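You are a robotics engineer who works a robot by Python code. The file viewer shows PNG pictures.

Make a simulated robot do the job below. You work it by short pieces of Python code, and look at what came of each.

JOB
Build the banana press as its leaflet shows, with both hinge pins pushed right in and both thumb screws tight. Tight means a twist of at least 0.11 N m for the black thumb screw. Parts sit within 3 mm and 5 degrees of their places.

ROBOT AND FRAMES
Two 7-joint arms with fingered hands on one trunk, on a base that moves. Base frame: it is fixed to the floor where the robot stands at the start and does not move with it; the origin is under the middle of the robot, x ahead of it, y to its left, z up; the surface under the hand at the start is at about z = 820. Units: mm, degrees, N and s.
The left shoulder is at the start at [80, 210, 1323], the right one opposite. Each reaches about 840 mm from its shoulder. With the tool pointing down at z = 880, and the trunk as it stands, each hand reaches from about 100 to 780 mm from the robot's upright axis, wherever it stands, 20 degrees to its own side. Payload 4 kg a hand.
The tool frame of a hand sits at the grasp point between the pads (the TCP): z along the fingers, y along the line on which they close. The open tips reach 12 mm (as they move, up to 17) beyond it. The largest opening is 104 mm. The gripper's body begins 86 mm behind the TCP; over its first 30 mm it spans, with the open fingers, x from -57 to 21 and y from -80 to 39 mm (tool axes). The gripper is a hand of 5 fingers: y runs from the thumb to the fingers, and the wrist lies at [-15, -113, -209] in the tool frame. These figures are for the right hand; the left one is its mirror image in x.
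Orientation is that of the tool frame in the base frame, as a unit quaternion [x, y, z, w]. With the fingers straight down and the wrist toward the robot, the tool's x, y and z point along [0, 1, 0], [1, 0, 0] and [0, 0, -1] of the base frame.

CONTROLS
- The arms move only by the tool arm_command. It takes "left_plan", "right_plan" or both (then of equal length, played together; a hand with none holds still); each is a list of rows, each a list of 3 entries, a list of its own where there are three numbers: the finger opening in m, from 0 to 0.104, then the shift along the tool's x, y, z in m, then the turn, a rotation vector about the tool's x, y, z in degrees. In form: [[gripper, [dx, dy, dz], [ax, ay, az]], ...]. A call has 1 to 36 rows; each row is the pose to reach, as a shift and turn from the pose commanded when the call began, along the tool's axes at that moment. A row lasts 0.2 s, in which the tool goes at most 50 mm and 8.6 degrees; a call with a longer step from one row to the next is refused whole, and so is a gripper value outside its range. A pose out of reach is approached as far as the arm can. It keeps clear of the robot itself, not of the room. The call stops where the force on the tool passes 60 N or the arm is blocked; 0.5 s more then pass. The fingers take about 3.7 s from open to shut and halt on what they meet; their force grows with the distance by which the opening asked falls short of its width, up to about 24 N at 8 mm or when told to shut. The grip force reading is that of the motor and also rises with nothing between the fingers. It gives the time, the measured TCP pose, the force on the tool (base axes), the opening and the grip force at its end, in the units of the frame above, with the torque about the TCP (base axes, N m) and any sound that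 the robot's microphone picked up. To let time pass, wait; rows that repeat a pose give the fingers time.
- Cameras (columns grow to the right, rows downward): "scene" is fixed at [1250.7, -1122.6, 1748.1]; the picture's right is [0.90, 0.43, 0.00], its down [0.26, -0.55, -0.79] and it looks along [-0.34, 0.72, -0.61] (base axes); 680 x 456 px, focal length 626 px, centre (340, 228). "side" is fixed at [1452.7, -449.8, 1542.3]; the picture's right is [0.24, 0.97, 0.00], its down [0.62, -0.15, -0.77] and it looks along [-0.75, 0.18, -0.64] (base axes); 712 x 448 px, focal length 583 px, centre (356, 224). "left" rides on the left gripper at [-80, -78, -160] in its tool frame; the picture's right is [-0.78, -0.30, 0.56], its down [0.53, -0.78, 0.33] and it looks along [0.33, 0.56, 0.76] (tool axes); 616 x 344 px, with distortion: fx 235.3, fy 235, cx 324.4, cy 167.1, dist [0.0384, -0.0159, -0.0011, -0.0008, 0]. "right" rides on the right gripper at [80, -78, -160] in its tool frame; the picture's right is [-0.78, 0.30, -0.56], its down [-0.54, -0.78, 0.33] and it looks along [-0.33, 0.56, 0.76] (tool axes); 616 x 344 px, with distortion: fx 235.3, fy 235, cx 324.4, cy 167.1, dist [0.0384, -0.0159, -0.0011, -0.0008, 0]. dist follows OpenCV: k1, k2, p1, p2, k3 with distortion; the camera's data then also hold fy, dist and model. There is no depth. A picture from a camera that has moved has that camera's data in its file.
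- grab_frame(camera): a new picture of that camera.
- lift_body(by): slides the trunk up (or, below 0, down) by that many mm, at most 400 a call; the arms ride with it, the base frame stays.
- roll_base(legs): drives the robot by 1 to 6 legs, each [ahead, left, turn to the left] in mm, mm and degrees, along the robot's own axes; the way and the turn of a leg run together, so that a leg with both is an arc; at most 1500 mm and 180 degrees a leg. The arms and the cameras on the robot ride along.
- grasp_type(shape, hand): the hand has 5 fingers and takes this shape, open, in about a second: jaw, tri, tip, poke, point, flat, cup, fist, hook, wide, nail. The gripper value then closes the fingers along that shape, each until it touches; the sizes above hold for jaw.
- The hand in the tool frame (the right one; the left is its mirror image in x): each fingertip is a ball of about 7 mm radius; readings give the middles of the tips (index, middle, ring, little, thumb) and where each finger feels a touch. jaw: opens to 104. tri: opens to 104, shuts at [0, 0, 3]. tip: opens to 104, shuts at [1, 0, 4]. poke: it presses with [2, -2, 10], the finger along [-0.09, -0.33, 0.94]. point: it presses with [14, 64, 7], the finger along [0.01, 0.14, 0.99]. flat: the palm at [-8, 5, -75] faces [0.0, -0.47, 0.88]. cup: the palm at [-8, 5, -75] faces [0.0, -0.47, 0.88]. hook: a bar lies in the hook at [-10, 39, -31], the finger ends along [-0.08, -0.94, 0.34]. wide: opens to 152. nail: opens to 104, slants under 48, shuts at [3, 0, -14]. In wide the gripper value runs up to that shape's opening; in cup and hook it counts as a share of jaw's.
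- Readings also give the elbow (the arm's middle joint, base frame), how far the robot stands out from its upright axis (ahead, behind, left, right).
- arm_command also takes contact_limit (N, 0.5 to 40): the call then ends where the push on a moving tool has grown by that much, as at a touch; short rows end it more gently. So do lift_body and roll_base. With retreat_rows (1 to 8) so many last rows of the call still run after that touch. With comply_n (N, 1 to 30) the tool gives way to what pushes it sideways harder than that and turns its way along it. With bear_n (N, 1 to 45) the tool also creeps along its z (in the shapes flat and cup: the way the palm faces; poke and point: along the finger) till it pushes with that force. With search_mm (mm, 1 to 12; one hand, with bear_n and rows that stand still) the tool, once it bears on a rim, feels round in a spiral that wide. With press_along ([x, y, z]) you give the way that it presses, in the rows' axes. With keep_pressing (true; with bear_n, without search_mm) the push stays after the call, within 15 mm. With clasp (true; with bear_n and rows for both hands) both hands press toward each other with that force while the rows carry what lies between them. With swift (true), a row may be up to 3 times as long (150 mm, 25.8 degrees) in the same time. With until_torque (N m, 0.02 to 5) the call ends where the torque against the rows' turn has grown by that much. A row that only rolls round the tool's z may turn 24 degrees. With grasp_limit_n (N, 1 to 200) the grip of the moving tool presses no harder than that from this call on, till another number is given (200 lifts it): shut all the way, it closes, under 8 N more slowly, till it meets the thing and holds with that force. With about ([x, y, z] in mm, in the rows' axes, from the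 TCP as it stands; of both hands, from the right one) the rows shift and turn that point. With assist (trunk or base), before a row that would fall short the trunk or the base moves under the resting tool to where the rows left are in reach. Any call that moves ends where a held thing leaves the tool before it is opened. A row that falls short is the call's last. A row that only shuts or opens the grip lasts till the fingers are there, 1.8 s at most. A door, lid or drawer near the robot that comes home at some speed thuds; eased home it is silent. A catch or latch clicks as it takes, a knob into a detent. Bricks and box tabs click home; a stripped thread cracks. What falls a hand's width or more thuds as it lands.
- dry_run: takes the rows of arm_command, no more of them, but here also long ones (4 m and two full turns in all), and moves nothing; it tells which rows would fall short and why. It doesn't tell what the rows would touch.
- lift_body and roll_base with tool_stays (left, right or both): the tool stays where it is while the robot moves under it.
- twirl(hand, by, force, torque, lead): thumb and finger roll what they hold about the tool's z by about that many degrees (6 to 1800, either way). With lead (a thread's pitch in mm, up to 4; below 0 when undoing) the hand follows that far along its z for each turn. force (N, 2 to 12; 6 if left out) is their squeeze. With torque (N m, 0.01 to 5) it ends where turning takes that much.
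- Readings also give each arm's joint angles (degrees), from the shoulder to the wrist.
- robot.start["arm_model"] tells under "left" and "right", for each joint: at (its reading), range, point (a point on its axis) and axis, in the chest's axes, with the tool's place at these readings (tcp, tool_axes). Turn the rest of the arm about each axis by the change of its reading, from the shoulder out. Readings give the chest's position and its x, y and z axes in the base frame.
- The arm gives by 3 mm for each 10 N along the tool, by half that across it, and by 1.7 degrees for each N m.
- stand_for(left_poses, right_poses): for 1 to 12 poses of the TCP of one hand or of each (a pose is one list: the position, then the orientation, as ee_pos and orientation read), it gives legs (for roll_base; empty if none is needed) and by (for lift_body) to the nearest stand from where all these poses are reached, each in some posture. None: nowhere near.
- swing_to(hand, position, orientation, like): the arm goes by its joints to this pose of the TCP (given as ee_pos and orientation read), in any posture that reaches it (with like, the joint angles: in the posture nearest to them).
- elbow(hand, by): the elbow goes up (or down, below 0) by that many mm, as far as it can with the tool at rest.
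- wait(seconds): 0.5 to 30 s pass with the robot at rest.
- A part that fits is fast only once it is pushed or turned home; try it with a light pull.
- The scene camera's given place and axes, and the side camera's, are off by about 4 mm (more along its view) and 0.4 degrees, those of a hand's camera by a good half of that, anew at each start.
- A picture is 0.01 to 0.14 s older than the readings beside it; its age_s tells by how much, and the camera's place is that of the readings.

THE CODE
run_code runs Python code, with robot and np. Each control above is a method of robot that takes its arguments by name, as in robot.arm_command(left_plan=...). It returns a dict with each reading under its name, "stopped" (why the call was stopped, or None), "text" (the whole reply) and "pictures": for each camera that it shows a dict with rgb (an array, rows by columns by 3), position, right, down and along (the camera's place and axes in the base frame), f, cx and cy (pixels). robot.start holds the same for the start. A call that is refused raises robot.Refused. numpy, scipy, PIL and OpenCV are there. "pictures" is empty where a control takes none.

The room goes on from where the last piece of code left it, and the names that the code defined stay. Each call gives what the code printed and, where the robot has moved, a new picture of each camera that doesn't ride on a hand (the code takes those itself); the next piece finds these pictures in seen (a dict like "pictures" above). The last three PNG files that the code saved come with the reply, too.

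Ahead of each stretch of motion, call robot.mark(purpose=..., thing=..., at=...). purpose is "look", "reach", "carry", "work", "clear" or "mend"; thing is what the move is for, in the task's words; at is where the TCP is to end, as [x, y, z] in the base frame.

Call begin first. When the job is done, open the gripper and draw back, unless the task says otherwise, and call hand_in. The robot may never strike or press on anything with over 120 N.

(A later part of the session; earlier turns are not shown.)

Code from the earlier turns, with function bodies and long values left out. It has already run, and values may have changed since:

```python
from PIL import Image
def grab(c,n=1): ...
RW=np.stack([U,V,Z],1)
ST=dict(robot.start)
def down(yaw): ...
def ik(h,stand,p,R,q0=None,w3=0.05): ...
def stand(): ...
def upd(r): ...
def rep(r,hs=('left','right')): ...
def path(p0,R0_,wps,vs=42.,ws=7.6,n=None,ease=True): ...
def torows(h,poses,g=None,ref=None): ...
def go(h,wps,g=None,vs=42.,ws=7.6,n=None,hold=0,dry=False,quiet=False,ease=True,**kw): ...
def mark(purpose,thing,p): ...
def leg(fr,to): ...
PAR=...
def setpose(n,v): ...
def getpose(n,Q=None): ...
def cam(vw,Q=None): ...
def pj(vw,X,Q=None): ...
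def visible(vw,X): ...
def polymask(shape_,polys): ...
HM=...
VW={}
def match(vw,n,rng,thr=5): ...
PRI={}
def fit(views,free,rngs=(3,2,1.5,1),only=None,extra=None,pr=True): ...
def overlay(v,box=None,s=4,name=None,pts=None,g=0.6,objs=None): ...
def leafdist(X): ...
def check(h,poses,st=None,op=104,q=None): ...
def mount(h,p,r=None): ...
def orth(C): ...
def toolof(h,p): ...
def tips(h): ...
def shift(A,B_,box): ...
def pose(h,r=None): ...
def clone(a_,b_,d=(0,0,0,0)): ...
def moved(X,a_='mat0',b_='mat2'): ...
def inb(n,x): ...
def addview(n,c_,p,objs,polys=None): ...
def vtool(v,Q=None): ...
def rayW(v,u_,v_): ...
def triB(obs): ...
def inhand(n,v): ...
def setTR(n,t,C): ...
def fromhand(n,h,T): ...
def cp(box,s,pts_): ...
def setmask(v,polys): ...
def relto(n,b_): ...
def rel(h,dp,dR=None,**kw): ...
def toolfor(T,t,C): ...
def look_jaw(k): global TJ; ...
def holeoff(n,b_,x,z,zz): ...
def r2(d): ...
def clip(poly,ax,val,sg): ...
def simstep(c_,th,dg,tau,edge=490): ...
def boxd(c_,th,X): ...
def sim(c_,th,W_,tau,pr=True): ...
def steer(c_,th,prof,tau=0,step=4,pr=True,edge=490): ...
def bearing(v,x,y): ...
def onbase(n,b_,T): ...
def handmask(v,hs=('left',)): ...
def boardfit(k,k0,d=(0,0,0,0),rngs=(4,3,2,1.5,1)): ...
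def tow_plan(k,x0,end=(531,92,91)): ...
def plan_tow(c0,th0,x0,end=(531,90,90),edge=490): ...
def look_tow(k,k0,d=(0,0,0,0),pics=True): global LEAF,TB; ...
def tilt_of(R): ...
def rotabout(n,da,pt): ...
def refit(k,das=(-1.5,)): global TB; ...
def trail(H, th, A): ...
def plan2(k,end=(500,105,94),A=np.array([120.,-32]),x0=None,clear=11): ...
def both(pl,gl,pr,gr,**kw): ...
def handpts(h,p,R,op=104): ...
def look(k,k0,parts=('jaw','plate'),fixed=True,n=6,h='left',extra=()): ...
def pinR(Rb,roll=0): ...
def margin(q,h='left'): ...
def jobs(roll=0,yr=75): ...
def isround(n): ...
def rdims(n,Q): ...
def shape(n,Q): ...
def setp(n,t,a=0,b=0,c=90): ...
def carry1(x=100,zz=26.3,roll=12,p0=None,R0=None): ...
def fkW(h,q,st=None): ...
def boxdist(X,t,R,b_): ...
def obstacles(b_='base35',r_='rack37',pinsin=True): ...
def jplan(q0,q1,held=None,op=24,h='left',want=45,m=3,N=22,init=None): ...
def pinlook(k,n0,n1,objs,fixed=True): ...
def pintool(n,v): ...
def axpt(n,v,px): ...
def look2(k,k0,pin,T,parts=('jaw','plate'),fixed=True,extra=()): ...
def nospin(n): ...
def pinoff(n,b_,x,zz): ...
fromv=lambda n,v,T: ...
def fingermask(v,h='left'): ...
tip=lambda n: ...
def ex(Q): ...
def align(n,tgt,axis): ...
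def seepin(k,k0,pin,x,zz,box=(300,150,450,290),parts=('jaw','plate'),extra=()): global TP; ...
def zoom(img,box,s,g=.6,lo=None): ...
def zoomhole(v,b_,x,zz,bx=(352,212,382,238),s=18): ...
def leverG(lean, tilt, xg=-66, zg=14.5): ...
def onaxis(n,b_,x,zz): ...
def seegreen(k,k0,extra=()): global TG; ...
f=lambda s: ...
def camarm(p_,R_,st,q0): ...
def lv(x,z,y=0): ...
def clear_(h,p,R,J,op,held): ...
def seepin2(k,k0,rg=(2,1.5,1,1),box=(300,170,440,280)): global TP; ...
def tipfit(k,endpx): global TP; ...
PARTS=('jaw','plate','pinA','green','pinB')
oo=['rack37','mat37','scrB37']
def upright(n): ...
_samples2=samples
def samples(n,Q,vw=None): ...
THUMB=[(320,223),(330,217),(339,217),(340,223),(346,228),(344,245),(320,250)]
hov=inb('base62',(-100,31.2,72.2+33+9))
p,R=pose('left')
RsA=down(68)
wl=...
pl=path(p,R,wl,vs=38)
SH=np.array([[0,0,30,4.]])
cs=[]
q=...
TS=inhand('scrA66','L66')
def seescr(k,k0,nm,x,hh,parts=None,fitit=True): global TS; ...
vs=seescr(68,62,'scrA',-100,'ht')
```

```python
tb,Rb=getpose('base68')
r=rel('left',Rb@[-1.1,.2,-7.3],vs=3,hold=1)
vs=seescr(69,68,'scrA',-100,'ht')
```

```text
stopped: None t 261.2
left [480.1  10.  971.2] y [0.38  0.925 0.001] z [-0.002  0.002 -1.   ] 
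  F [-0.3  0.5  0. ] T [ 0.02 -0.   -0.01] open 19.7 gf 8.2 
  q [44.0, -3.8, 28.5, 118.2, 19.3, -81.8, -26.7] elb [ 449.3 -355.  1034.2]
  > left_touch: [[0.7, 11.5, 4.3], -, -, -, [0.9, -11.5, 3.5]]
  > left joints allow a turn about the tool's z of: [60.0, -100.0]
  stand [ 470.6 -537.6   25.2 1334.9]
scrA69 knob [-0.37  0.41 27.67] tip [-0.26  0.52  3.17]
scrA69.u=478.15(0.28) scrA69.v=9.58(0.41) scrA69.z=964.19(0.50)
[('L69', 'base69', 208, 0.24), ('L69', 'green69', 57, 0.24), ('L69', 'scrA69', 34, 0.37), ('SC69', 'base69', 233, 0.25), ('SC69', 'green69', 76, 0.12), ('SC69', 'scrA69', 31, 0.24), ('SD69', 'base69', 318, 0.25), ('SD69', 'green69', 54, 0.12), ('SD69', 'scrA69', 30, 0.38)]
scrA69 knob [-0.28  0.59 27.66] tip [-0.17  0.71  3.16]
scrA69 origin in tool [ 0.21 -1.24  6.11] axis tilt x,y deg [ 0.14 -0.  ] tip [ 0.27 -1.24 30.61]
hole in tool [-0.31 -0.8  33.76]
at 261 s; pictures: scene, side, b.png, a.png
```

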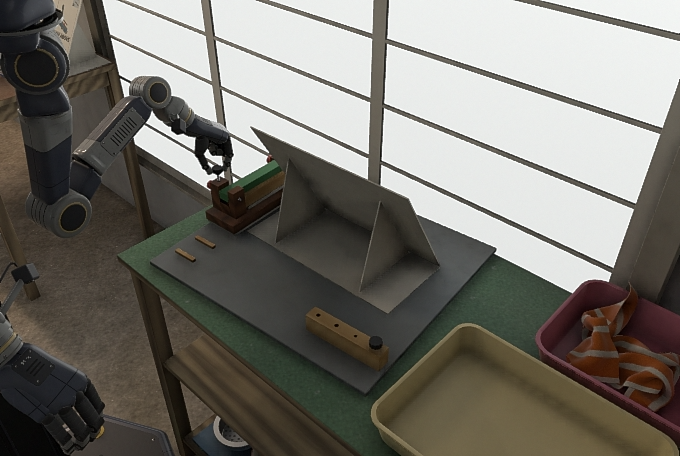

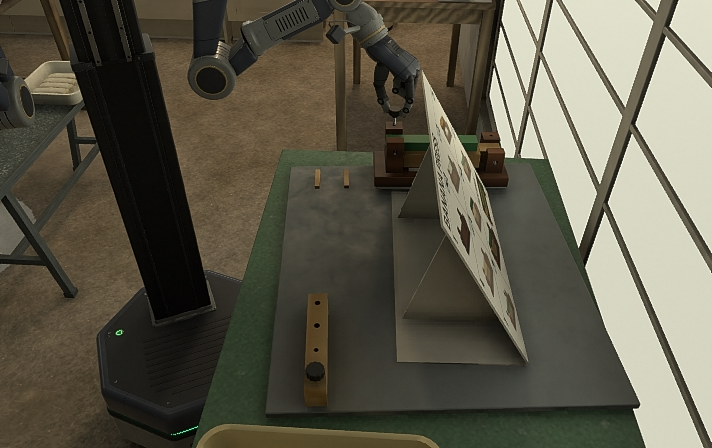

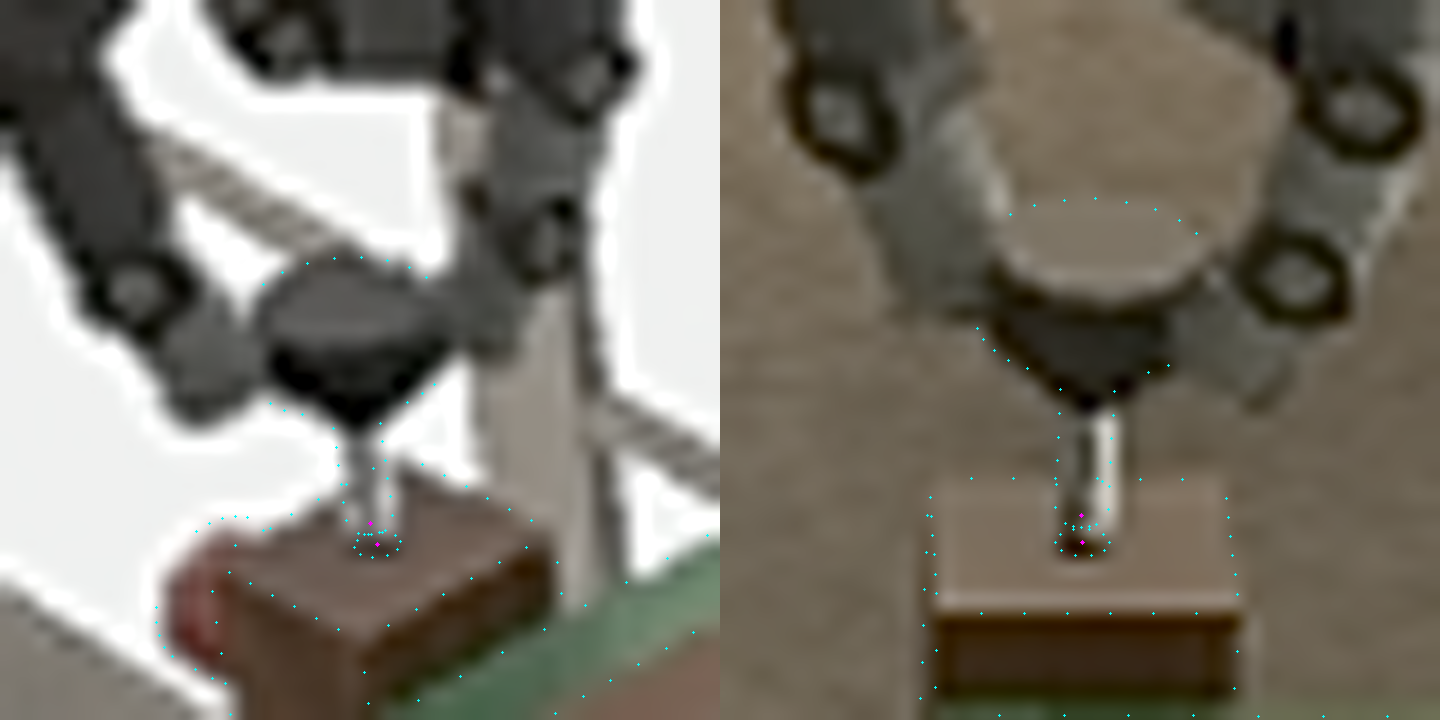

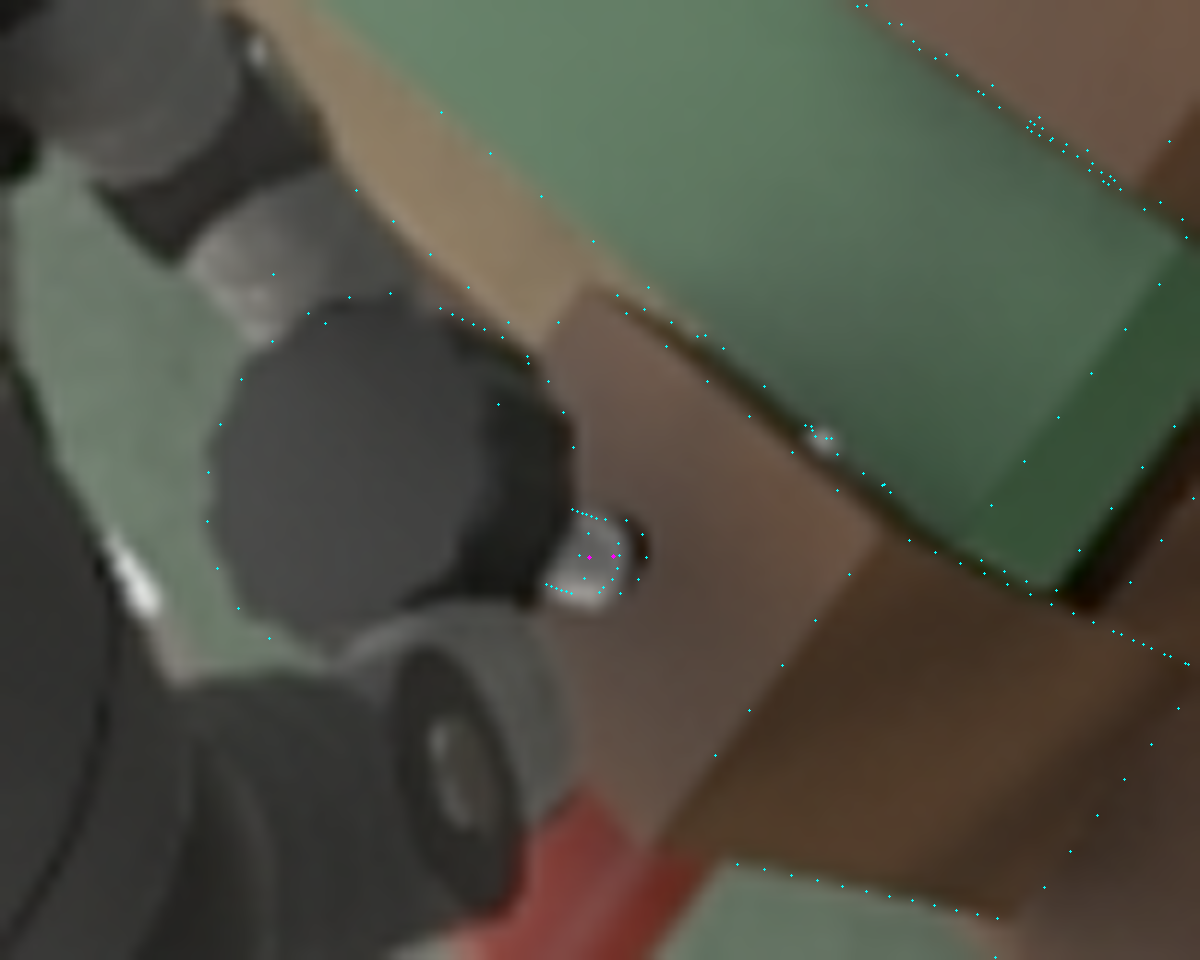

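```python
p,R=pose('left');mark('work','first thumb screw',p+[1,0,-18])
ps=[(p+[.7,-.1,-.3],R)]+[(p+[1.1,-.1,-d],R) for d in(1,2,3,4,5,6,7,8,9,10,11)]
r=upd(robot.arm_command(left_plan=torows('left',ps),contact_limit=2));rep(r,('left',));print((pose('left')[0]-p).round(2))
vs=seescr(70,69,'scrA',-100,'ht')
```

```text
stopped: None t 264.1
left [479.5   9.5 959.5] y [0.38  0.925 0.002] z [-0.001  0.003 -1.   ] 
  F [-0.2 -0.4  0.9] T [-0.02  0.03  0.02] open 18.1 gf 8.2 
  q [43.7, -5.3, 28.1, 117.0, 19.6, -79.1, -26.7] elb [ 449.9 -359.4 1038. ]
  > left_touch: [[1.1, 12.0, 4.8], -, -, -, [0.2, -12.1, 3.9]]
  > left joints allow a turn about the tool's z of: [60.0, -100.0]
  stand [ 470.6 -537.6   25.2 1334.9]
[ -0.6   -0.42 -11.66]
scrA70 knob [-1.11  0.45 16.27] tip [-0.98  0.52 -8.23]
scrA70.u=478.65(0.29) scrA70.v=8.83(0.49) scrA70.z=952.54(0.56)
[('L70', 'base70', 202, 0.25), ('L70', 'green70', 58, 0.36), ('L70', 'scrA70', 21, 0.23), ('SC70', 'base70', 234, 0.25), ('SC70', 'green70', 76, 0.12), ('SC70', 'scrA70', 19, 0.14), ('SD70', 'base70', 317, 0.25), ('SD70', 'green70', 53, 0.12), ('SD70', 'scrA70', 17, 0.25)]
scrA70 knob [-1.03  0.11 16.01] tip [-0.9   0.18 -8.49]
scrA70 origin in tool [-0.09 -1.05  6.45] axis tilt x,y deg [0.15 0.01] tip [-0.03 -1.04 30.94]
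hole in tool [ 0.21 -0.12 22.46]
at 264 s; pictures: scene, side, b.png, a.png
```

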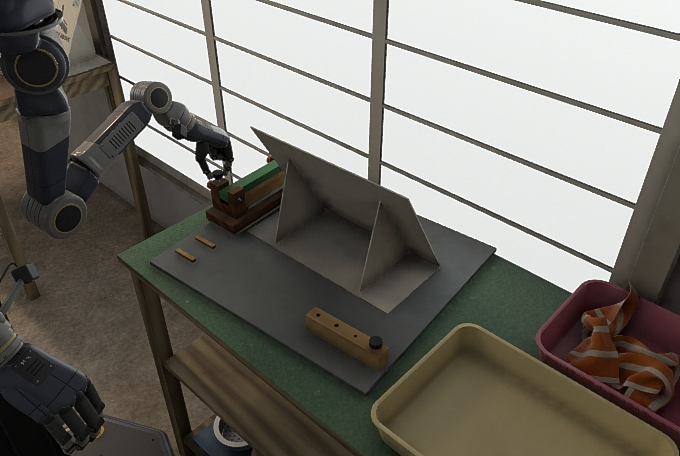

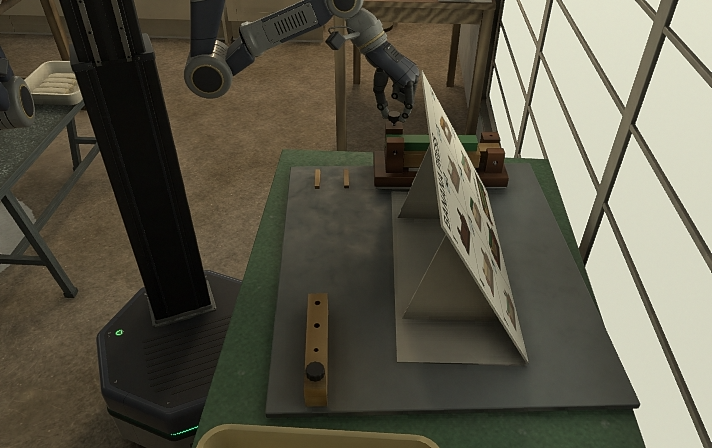

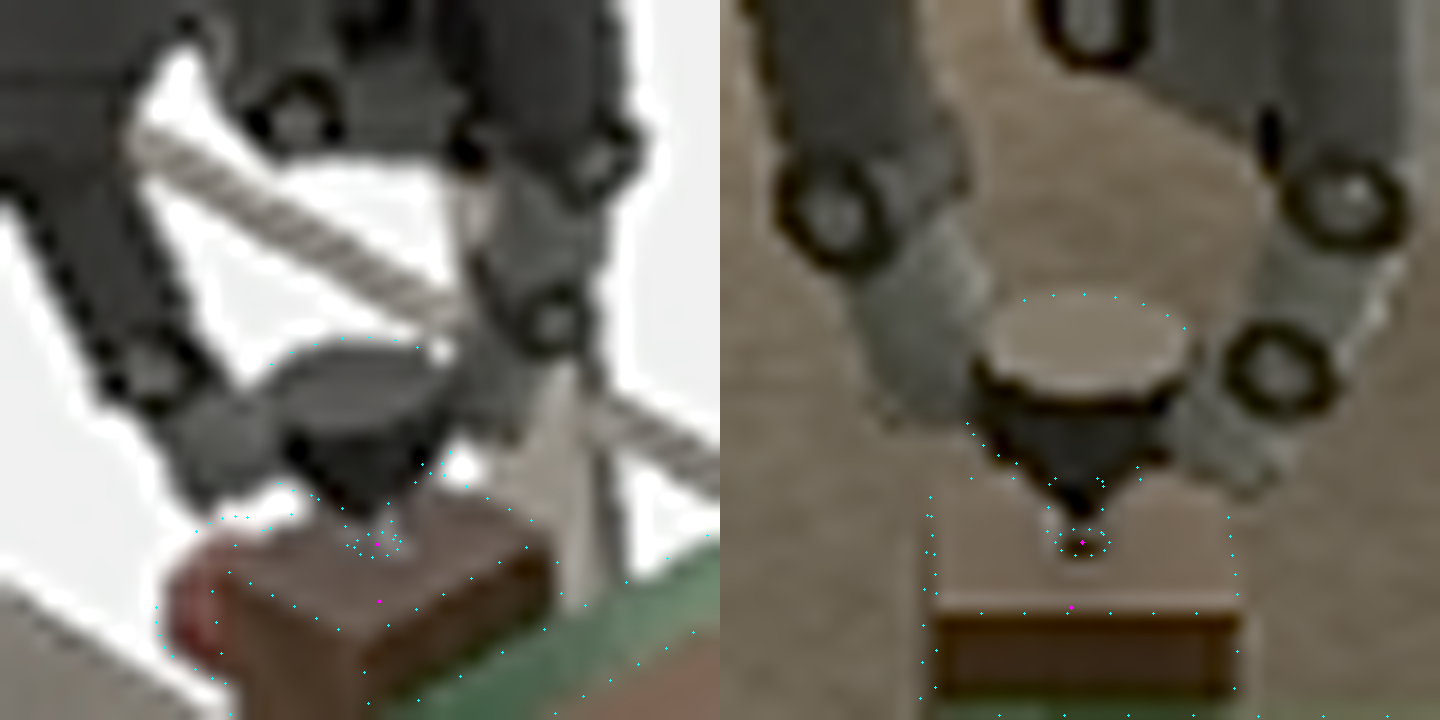

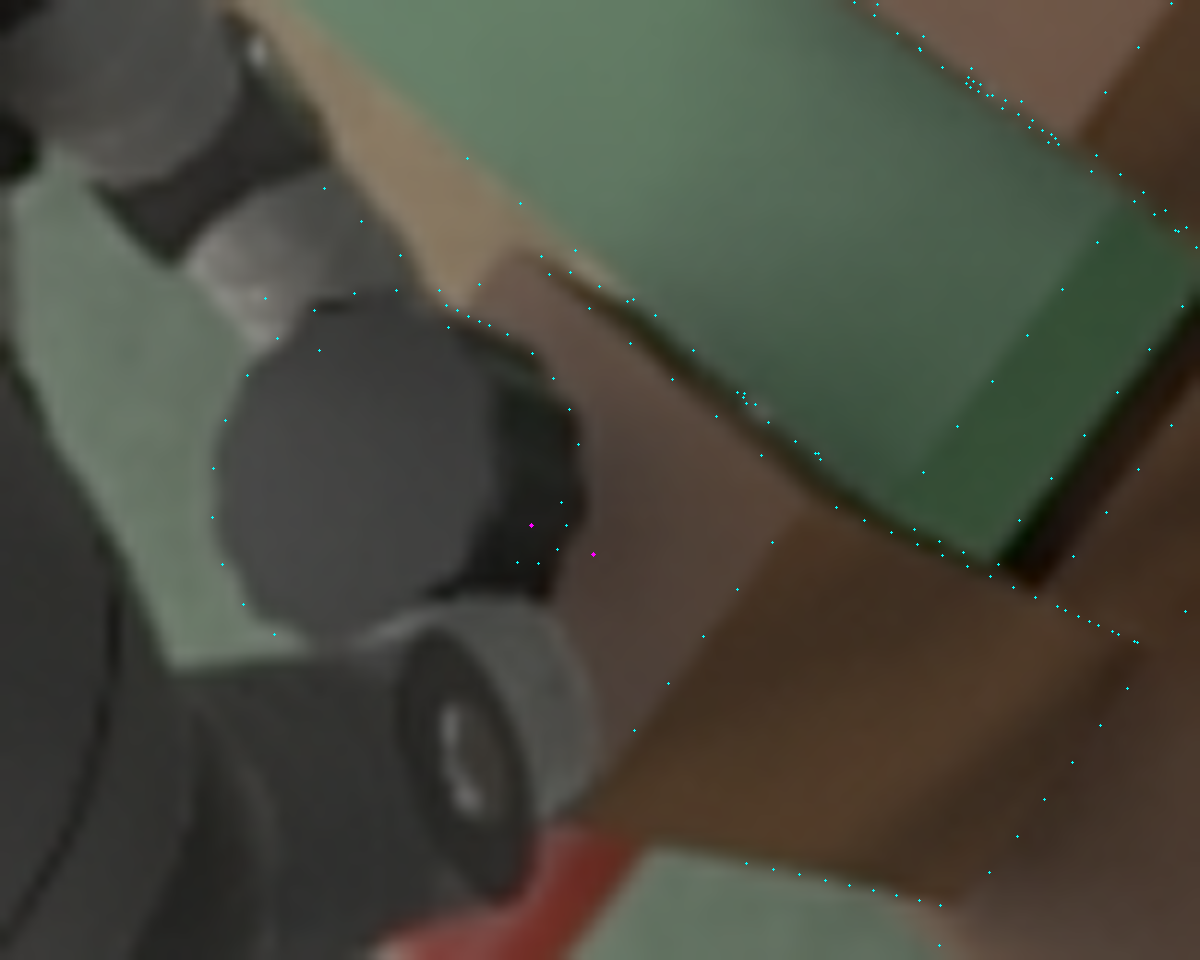

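```python
p,R=pose('left')
ps=[(p+[.2,.4,-d],R) for d in(.7,1.6,2.5,3.4,4.3,5.2,6.1,7,7.9,8.8,9.7)]
r=upd(robot.arm_command(left_plan=torows('left',ps),contact_limit=2));rep(r,('left',));print((pose('left')[0]-p).round(2),ST['left_fingertips'])
vs=seescr(71,70,'scrA',-100,'ht')
```

```text
stopped: stopped in row 8 (left hand): the force on the tool changed by as much as was asked; the commanded pose now lies on the row's line, as far along as the tool got t 266.1
left [479.6  10.4 955.8] y [0.38  0.925 0.001] z [-0.003  0.002 -1.   ] 
  F [-0.  -1.  -0.2] T [-0.04 -0.02 -0.01] open 18.1 gf 8.2 
  q [43.7, -5.5, 28.0, 116.4, 19.7, -78.3, -26.8] elb [ 450.2 -357.8 1037.7]
  > left_touch: [[0.6, 10.6, 3.2], -, -, -, [-0.7, -12.9, 3.9]]
  > left joints allow a turn about the tool's z of: [60.0, -100.0]
  > stopped in row 8 (left hand): the force on the tool changed by as much as was asked; the commanded pose now lies on the row's line, as far along as the tool got
  stand [ 470.6 -537.6   25.2 1334.9]
[ 0.05  0.9  -3.75] [[-0.2, 16.1, 4.6], [7.9, -1.7, -57.7], [25.0, -4.0, -65.8], [36.9, -4.2, -71.3], [-0.1, -17.2, 2.2]]
scrA71 knob [-0.37 -0.21 12.71] tip [ -0.25  -0.11 -11.79]
scrA71.u=478.84(0.28) scrA71.v=9.16(0.47) scrA71.z=949.06(0.54)
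[('L71', 'base71', 198, 0.24), ('L71', 'green71', 58, 0.38), ('L71', 'scrA71', 20, 0.14), ('SC71', 'base71', 234, 0.25), ('SC71', 'green71', 76, 0.12), ('SC71', 'scrA71', 18, 0.23), ('SD71', 'base71', 306, 0.25), ('SD71', 'green71', 54, 0.12), ('SD71', 'scrA71', 16, 0.12)]
scrA71 knob [-0.71 -0.1  12.53] tip [ -0.59   0.01 -11.96]
scrA71 origin in tool [-0.15 -1.41  6.6 ] axis tilt x,y deg [0.14 0.01] tip [-0.08 -1.4  31.1 ]
hole in tool [ 0.2  -0.84 19.14]
at 266 s; pictures: scene, side, b.png, a.png
```

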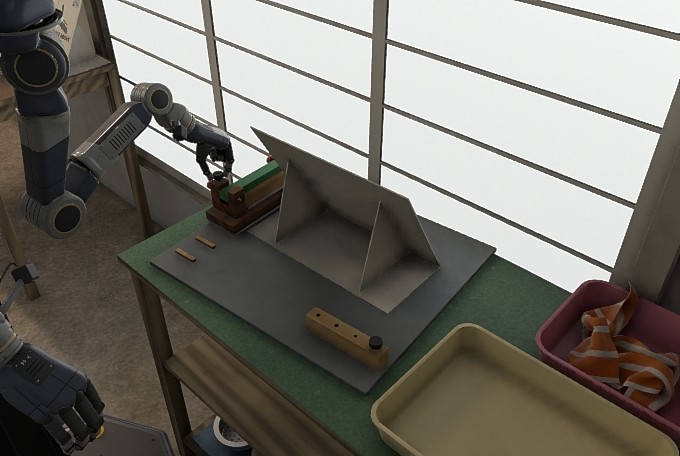

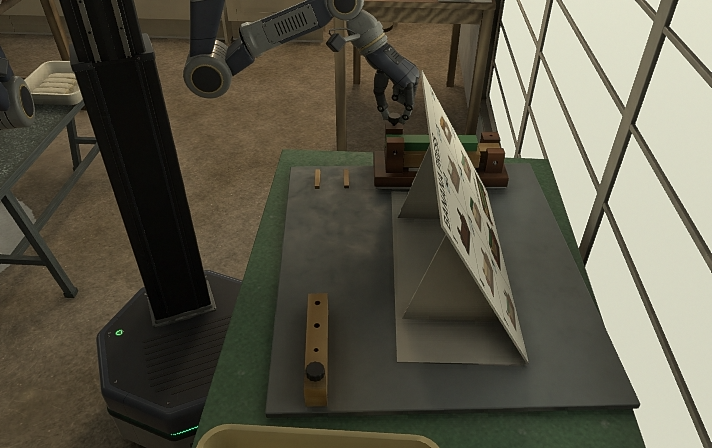

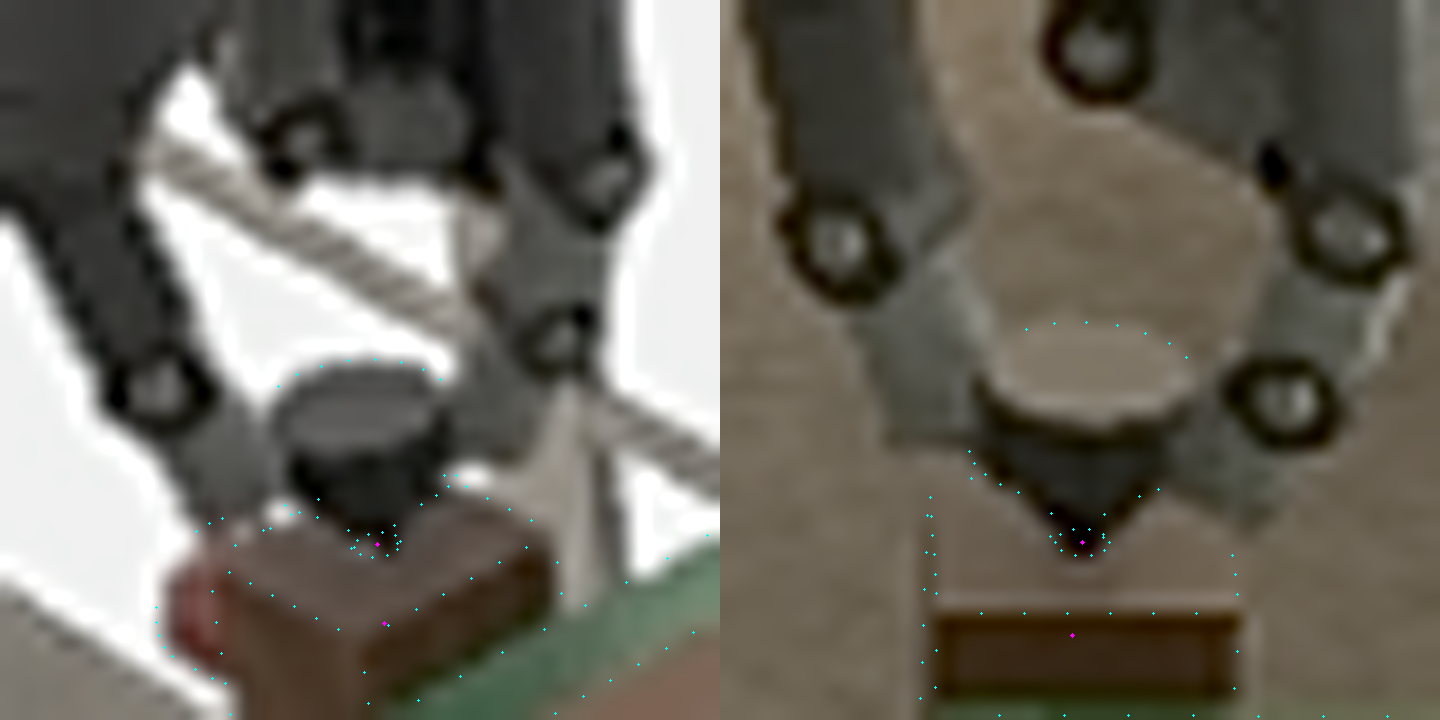

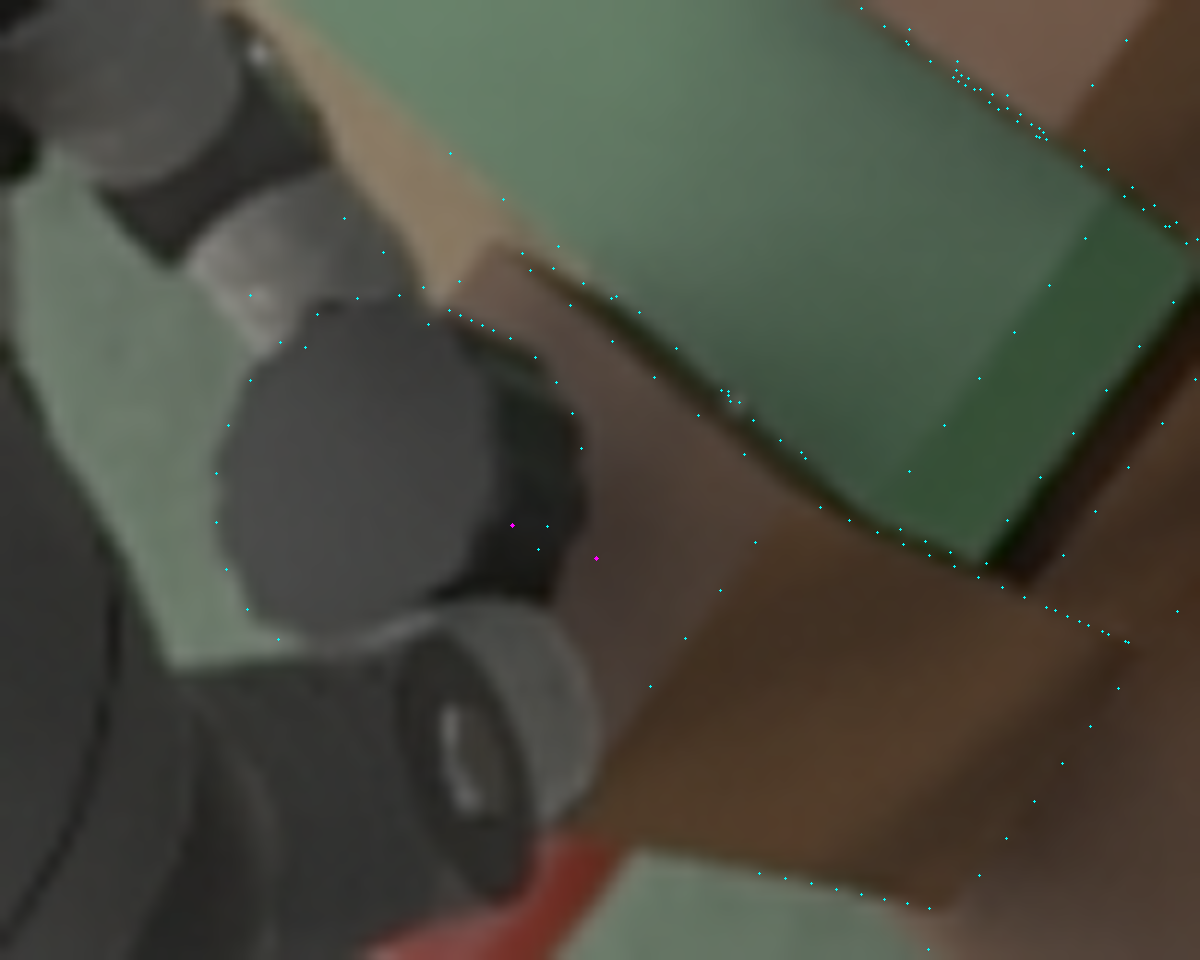

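```python
p,R=pose('left');mark('work','first thumb screw',p+[0,0,-6])
r=upd(robot.twirl(hand='left',by=360,force=6,torque=0.06,lead=1.5));rep(r,('left',));print((pose('left')[0]-p).round(2),ST['left_fingertips'])
def knobz(k,k0,nm,x,hh,z0,parts=None):
    vs=look(k,k0,parts or PARTS,False,12);n=f'{nm}{k}';b_=f'base{k}';setp(n,inb(b_,(x,PAR['sy'],PAR[hh]+z0)));VW[vs[0]]['objs'].append(n);o=VW[vs[0]]['objs'];setmask(vs[0],HM['left']+[THUMB])
    addview(f'SC{k}','scene',grab('scene',10),o);addview(f'SD{k}','side',grab('side',12),o);vs+=[f'SC{k}',f'SD{k}'];fingermask(vs[1]);fingermask(vs[2])
    fit(vs,[f'L{k}:uvzabc',b_+':uva'],rngs=(3,2,1.5,1),only=[b_])
    def ex(Q):
        tb,Rb=getpose(b_,Q);o=Rb.T@(getpose(n,Q)[0]-tb)-[x,Q['sy'],0];return o[:2]/.3
    fit(vs,[n+':uvz'],rngs=(2,1.5,1),only=[n],extra=ex,pr=False)
    t=getpose(n)[0];tb,Rb=getpose(b_);print('knob',(Rb.T@(t-tb)-[x,PAR['sy'],PAR[hh]]).round(2));pintool(n,f'L{k}');ims=[]
    for v in vs[1:]:
        c_=pj(VW[v],inb(b_,(x,PAR['sy'],PAR[hh])))[0].round().astype(int);ims.append(overlay(v,(c_[0]-20,c_[1]-30,c_[0]+20,c_[1]+10),18))
    Image.fromarray(np.hstack(ims)).save('b.png');overlay(f'L{k}',(295,170,395,250),10,'a.png');return vs
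vs=knobz(72,71,'scrA',-100,'ht',11.3)
```

```text
stopped: None t 290.4
left [480.7  10.5 954.2] y [0.38  0.925 0.   ] z [-0.003  0.001 -1.   ] 
  F [-0.3  0.4 -0.1] T [-0.01  0.01  0.01] open 27.0 gf 0.1 
  q [43.6, -5.7, 27.9, 116.1, 19.7, -77.8, -26.7] elb [ 450.  -363.3 1042.3]
  > fingers rolled: 360.0
  > strokes: 12
  stand [ 470.6 -537.6   25.2 1334.9]
[ 1.13  0.07 -1.64] [[-0.2, 21.1, 4.3], [7.7, -2.7, -51.0], [25.1, -5.8, -59.8], [37.3, -5.6, -65.4], [-0.6, -23.2, 3.4]]
base72.u=505.19(0.22) base72.v=110.96(0.11) base72.a=92.65(0.09)
[('L72', 'base72', 207, 0.21), ('SC72', 'base72', 231, 0.25), ('SD72', 'base72', 307, 0.23)]
knob [-0.05 -0.02 10.55]
scrA72 origin in tool [ 0.68 -1.19  6.41] axis tilt x,y deg [-0.26 -0.  ] tip [ 0.57 -1.19 30.91]
at 290 s; pictures: scene, side, b.png, a.png
```

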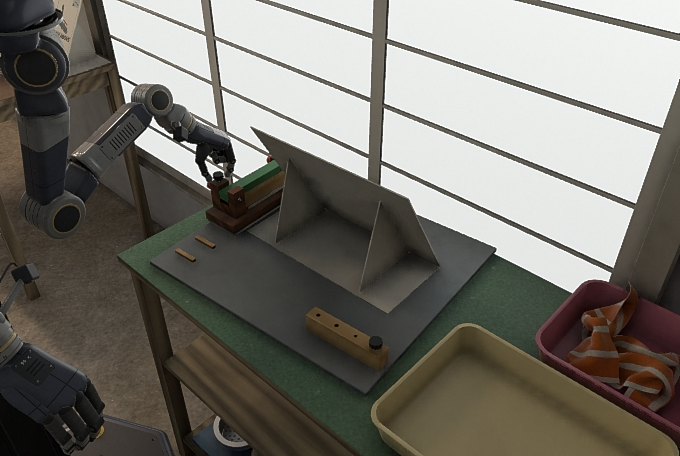

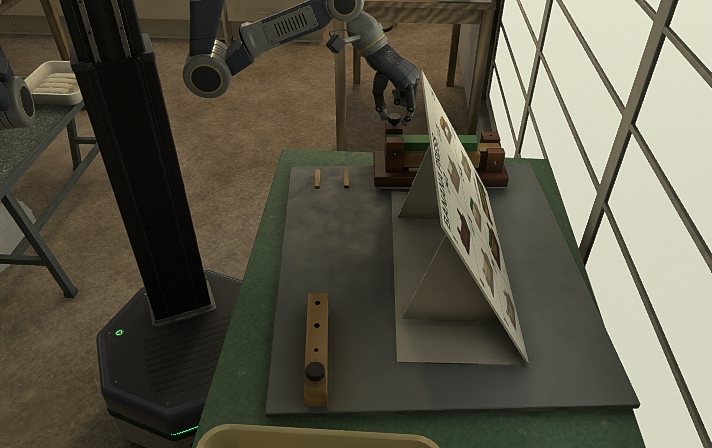

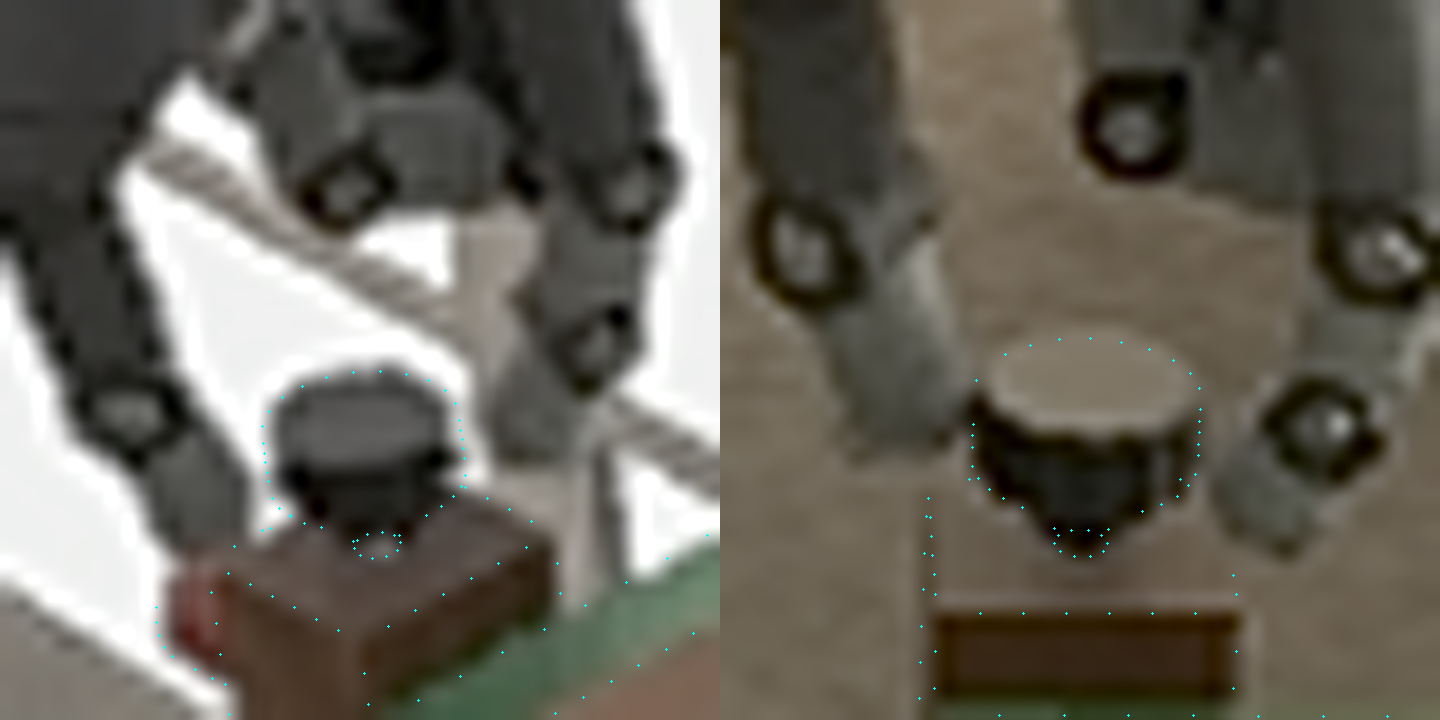

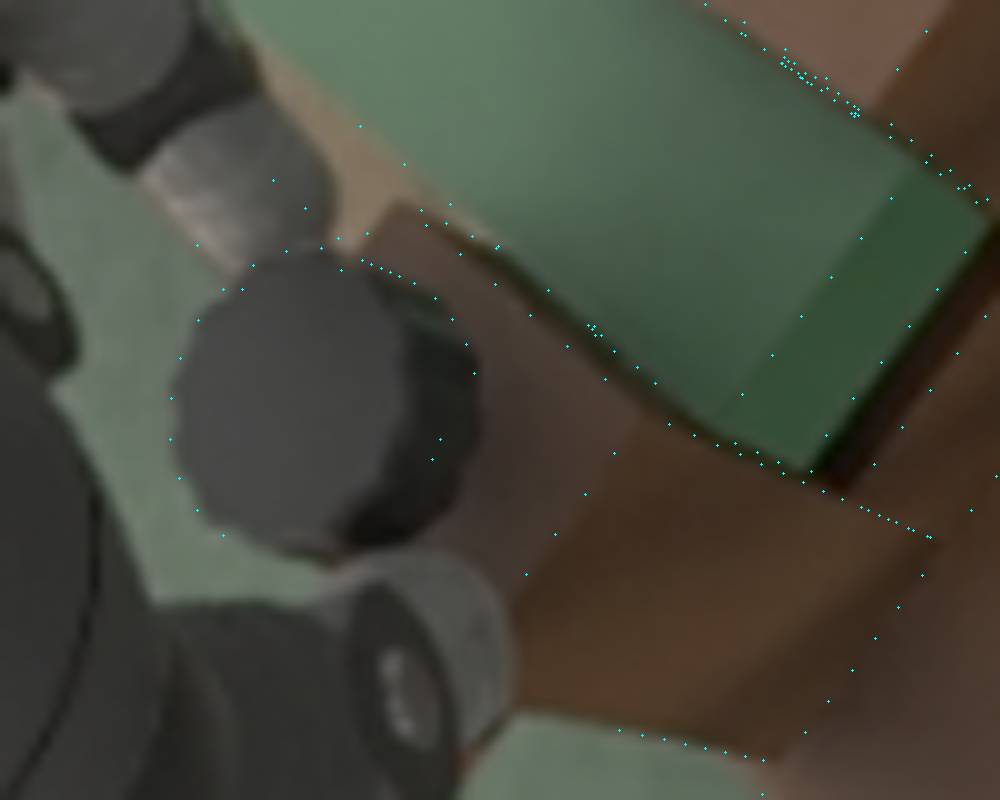

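```python
p,R=pose('left')
r=upd(robot.twirl(hand='left',by=900,force=8,torque=0.15,lead=1.5));rep(r,('left',));print((pose('left')[0]-p).round(2),ST['left_fingertips'])
vs=knobz(73,72,'scrA',-100,'ht',10.55+(pose('left')[0]-p)[2])
```

```text
stopped: None t 360.3
left [469.9  17.8 955.8] y [0.309 0.951 0.01 ] z [-0.008  0.014 -1.   ] 
  F [ 1.5  0.  -0.7] T [-0.01  0.01 -0.02] open 31.5 gf 0.2 
  q [39.6, -5.7, 31.8, 116.1, 17.2, -76.1, -22.7] elb [ 446.5 -360.9 1039.4]
  > left_mean force: [-0.99, 1.77, -0.24]
  > right_mean force: [0.06, -0.01, -0.25]
  > fingers rolled: 900.0
  > strokes: 24
  stand [ 470.6 -537.7   25.2 1334.9]
[-10.78   7.3    1.68] [[0.3, 23.5, 3.6], [8.5, -3.9, -47.3], [25.3, -6.6, -56.1], [36.7, -7.6, -61.7], [0.6, -23.7, 2.7]]
base73.u=505.19(0.22) base73.v=111.12(0.11) base73.a=92.60(0.09)
[('L73', 'base73', 217, 0.23), ('SC73', 'base73', 230, 0.24), ('SD73', 'base73', 309, 0.24)]
knob [-0.04 -0.07  8.12]
scrA73 origin in tool [-10.69  -4.83  10.37] axis tilt x,y deg [-0.75 -0.58] tip [-11.01  -5.08  34.87]
at 360 s; pictures: scene, side, b.png, a.png
```

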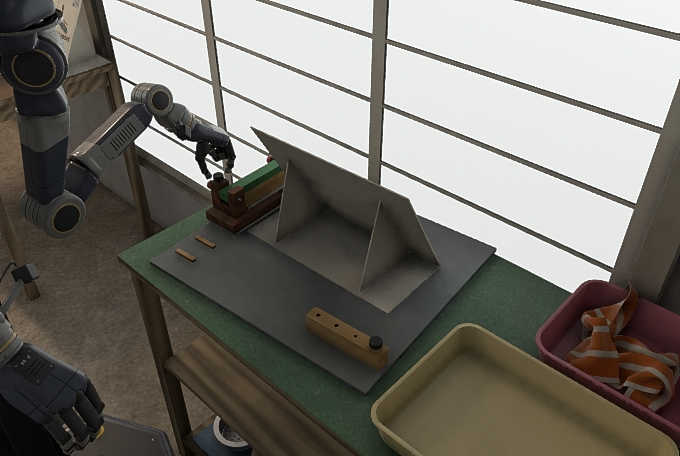

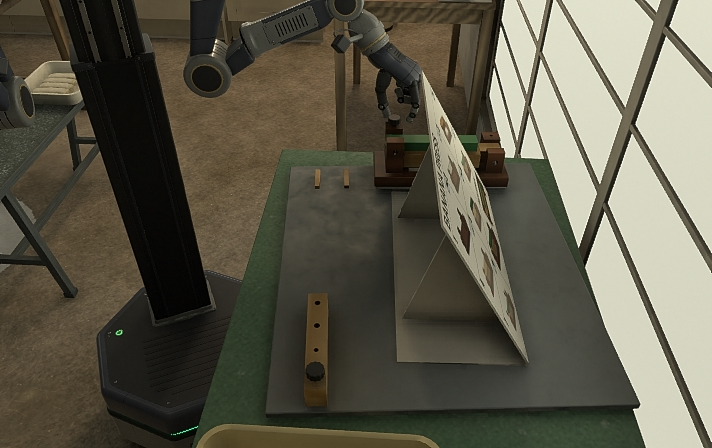

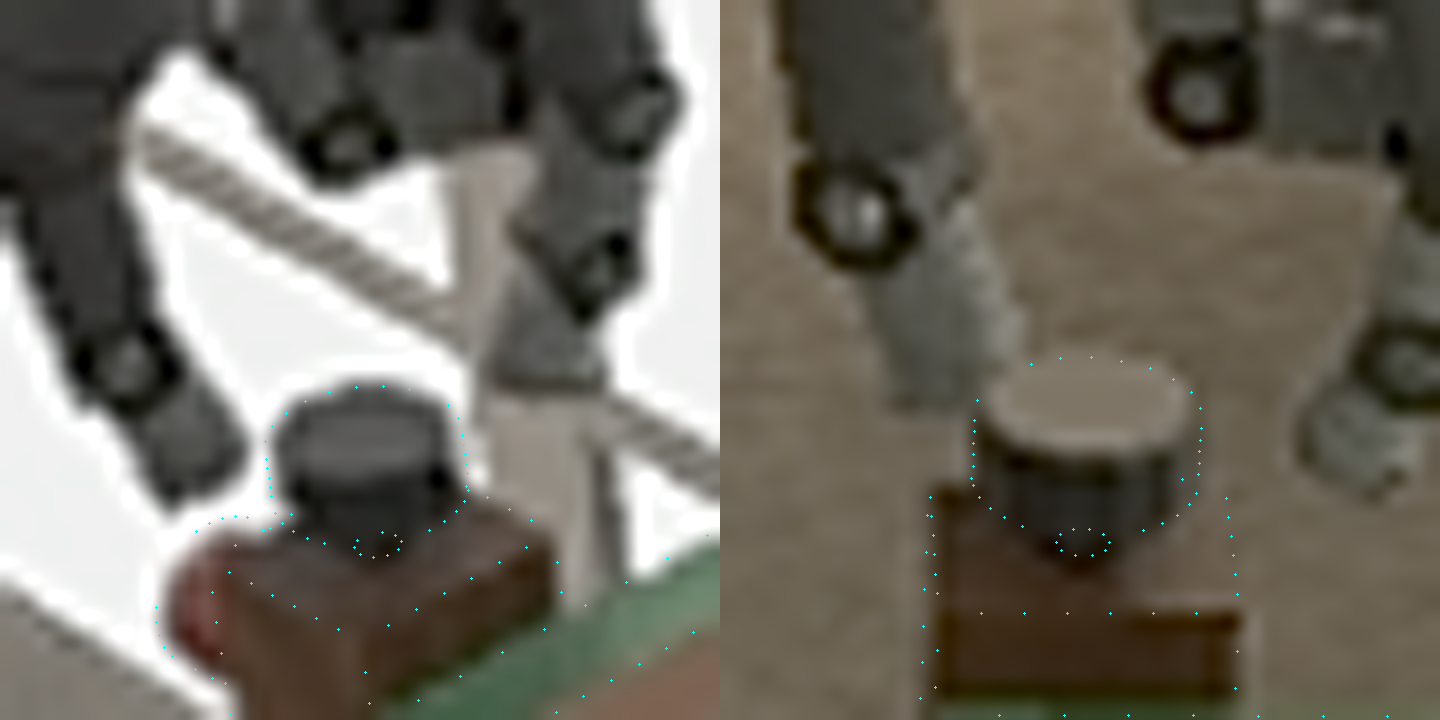

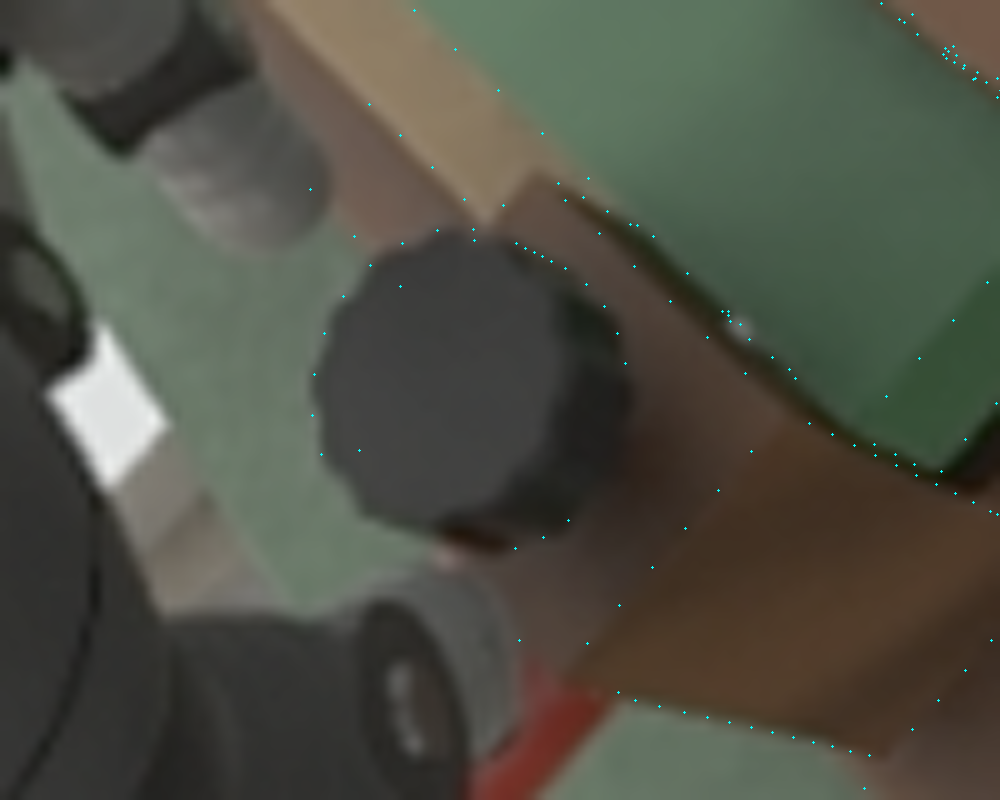

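```python
print(r['text']);print([k for k in r.keys()])
overlay('L73',(220,60,520,330),4.5,'a.png')
```

```text
time: 360.3
left_ee_pos: [455.7, -116.4, 956.3]
left_orientation: [0.296, 0.955, 0.007, -0.004]
left_wrist_force: [1.4, -0.4, -0.7]
left_mean force: [-0.99, 1.77, -0.24]
left_torque: [-0.01, 0.01, -0.02]
left_opening: 31.5
left_grasp_force: 0.2
left_shape: tip
left_fingertips: [[0.3, 23.5, 3.6], [8.5, -3.9, -47.3], [25.3, -6.6, -56.1], [36.7, -7.6, -61.7], [0.6, -23.7, 2.7]]
left_joint angles: [39.6, -5.7, 31.8, 116.1, 17.2, -76.1, -22.7]
left_elbow: [325.6, -472.8, 1039.4]
right_ee_pos: [714.2, -816.9, 1029.4]
right_orientation: [0.649, 0.761, -0.008, 0.002]
right_wrist_force: [0.5, 0.7, 0.5]
right_mean force: [0.06, -0.01, -0.25]
right_torque: [-0.05, -0.03, 0.0]
right_opening: 30.6
right_grasp_force: 0.1
right_shape: jaw
right_fingertips: [[6.4, 21.9, 4.6], [-12.2, 21.6, 3.0], [-27.3, 21.4, -0.3], [-41.3, 24.1, -12.3], [0.4, -22.7, 2.4]]
right_joint angles: [17.7, -1.8, -8.1, 131.0, 5.1, -93.0, -8.2]
right_elbow: [381.5, -844.4, 1038.1]
trunk travel left (down, up): [-710.0, 130.0]
robot x, y, heading: [298.5, -649.2, 8.7]
stands out: [440.0, 270.0, 562.0, 291.0]
chest position: [304.3, -649.3, 1334.9]
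chest axes: [[0.9881, 0.1537, -0.001], [-0.1537, 0.9881, -0.0003], [0.001, 0.0004, 1.0]]
fingers rolled: 900.0
strokes: 24
['stopped', 'text', 'time', 'left_ee_pos', 'left_orientation', 'left_wrist_force', 'left_mean force', 'left_torque', 'left_opening', 'left_grasp_force', 'left_shape', 'left_fingertips', 'left_joint angles', 'left_elbow', 'right_ee_pos', 'right_orientation', 'right_wrist_force', 'right_mean force', 'right_torque', 'right_opening', 'right_grasp_force', 'right_shape', 'right_fingertips', 'right_joint angles', 'right_elbow', 'trunk travel left (down, up)', 'robot x, y, heading', 'stands out', 'chest position', 'chest axes', 'fingers rolled', 'strokes', 'pictures']
at 360 s; pictures: a.png
```

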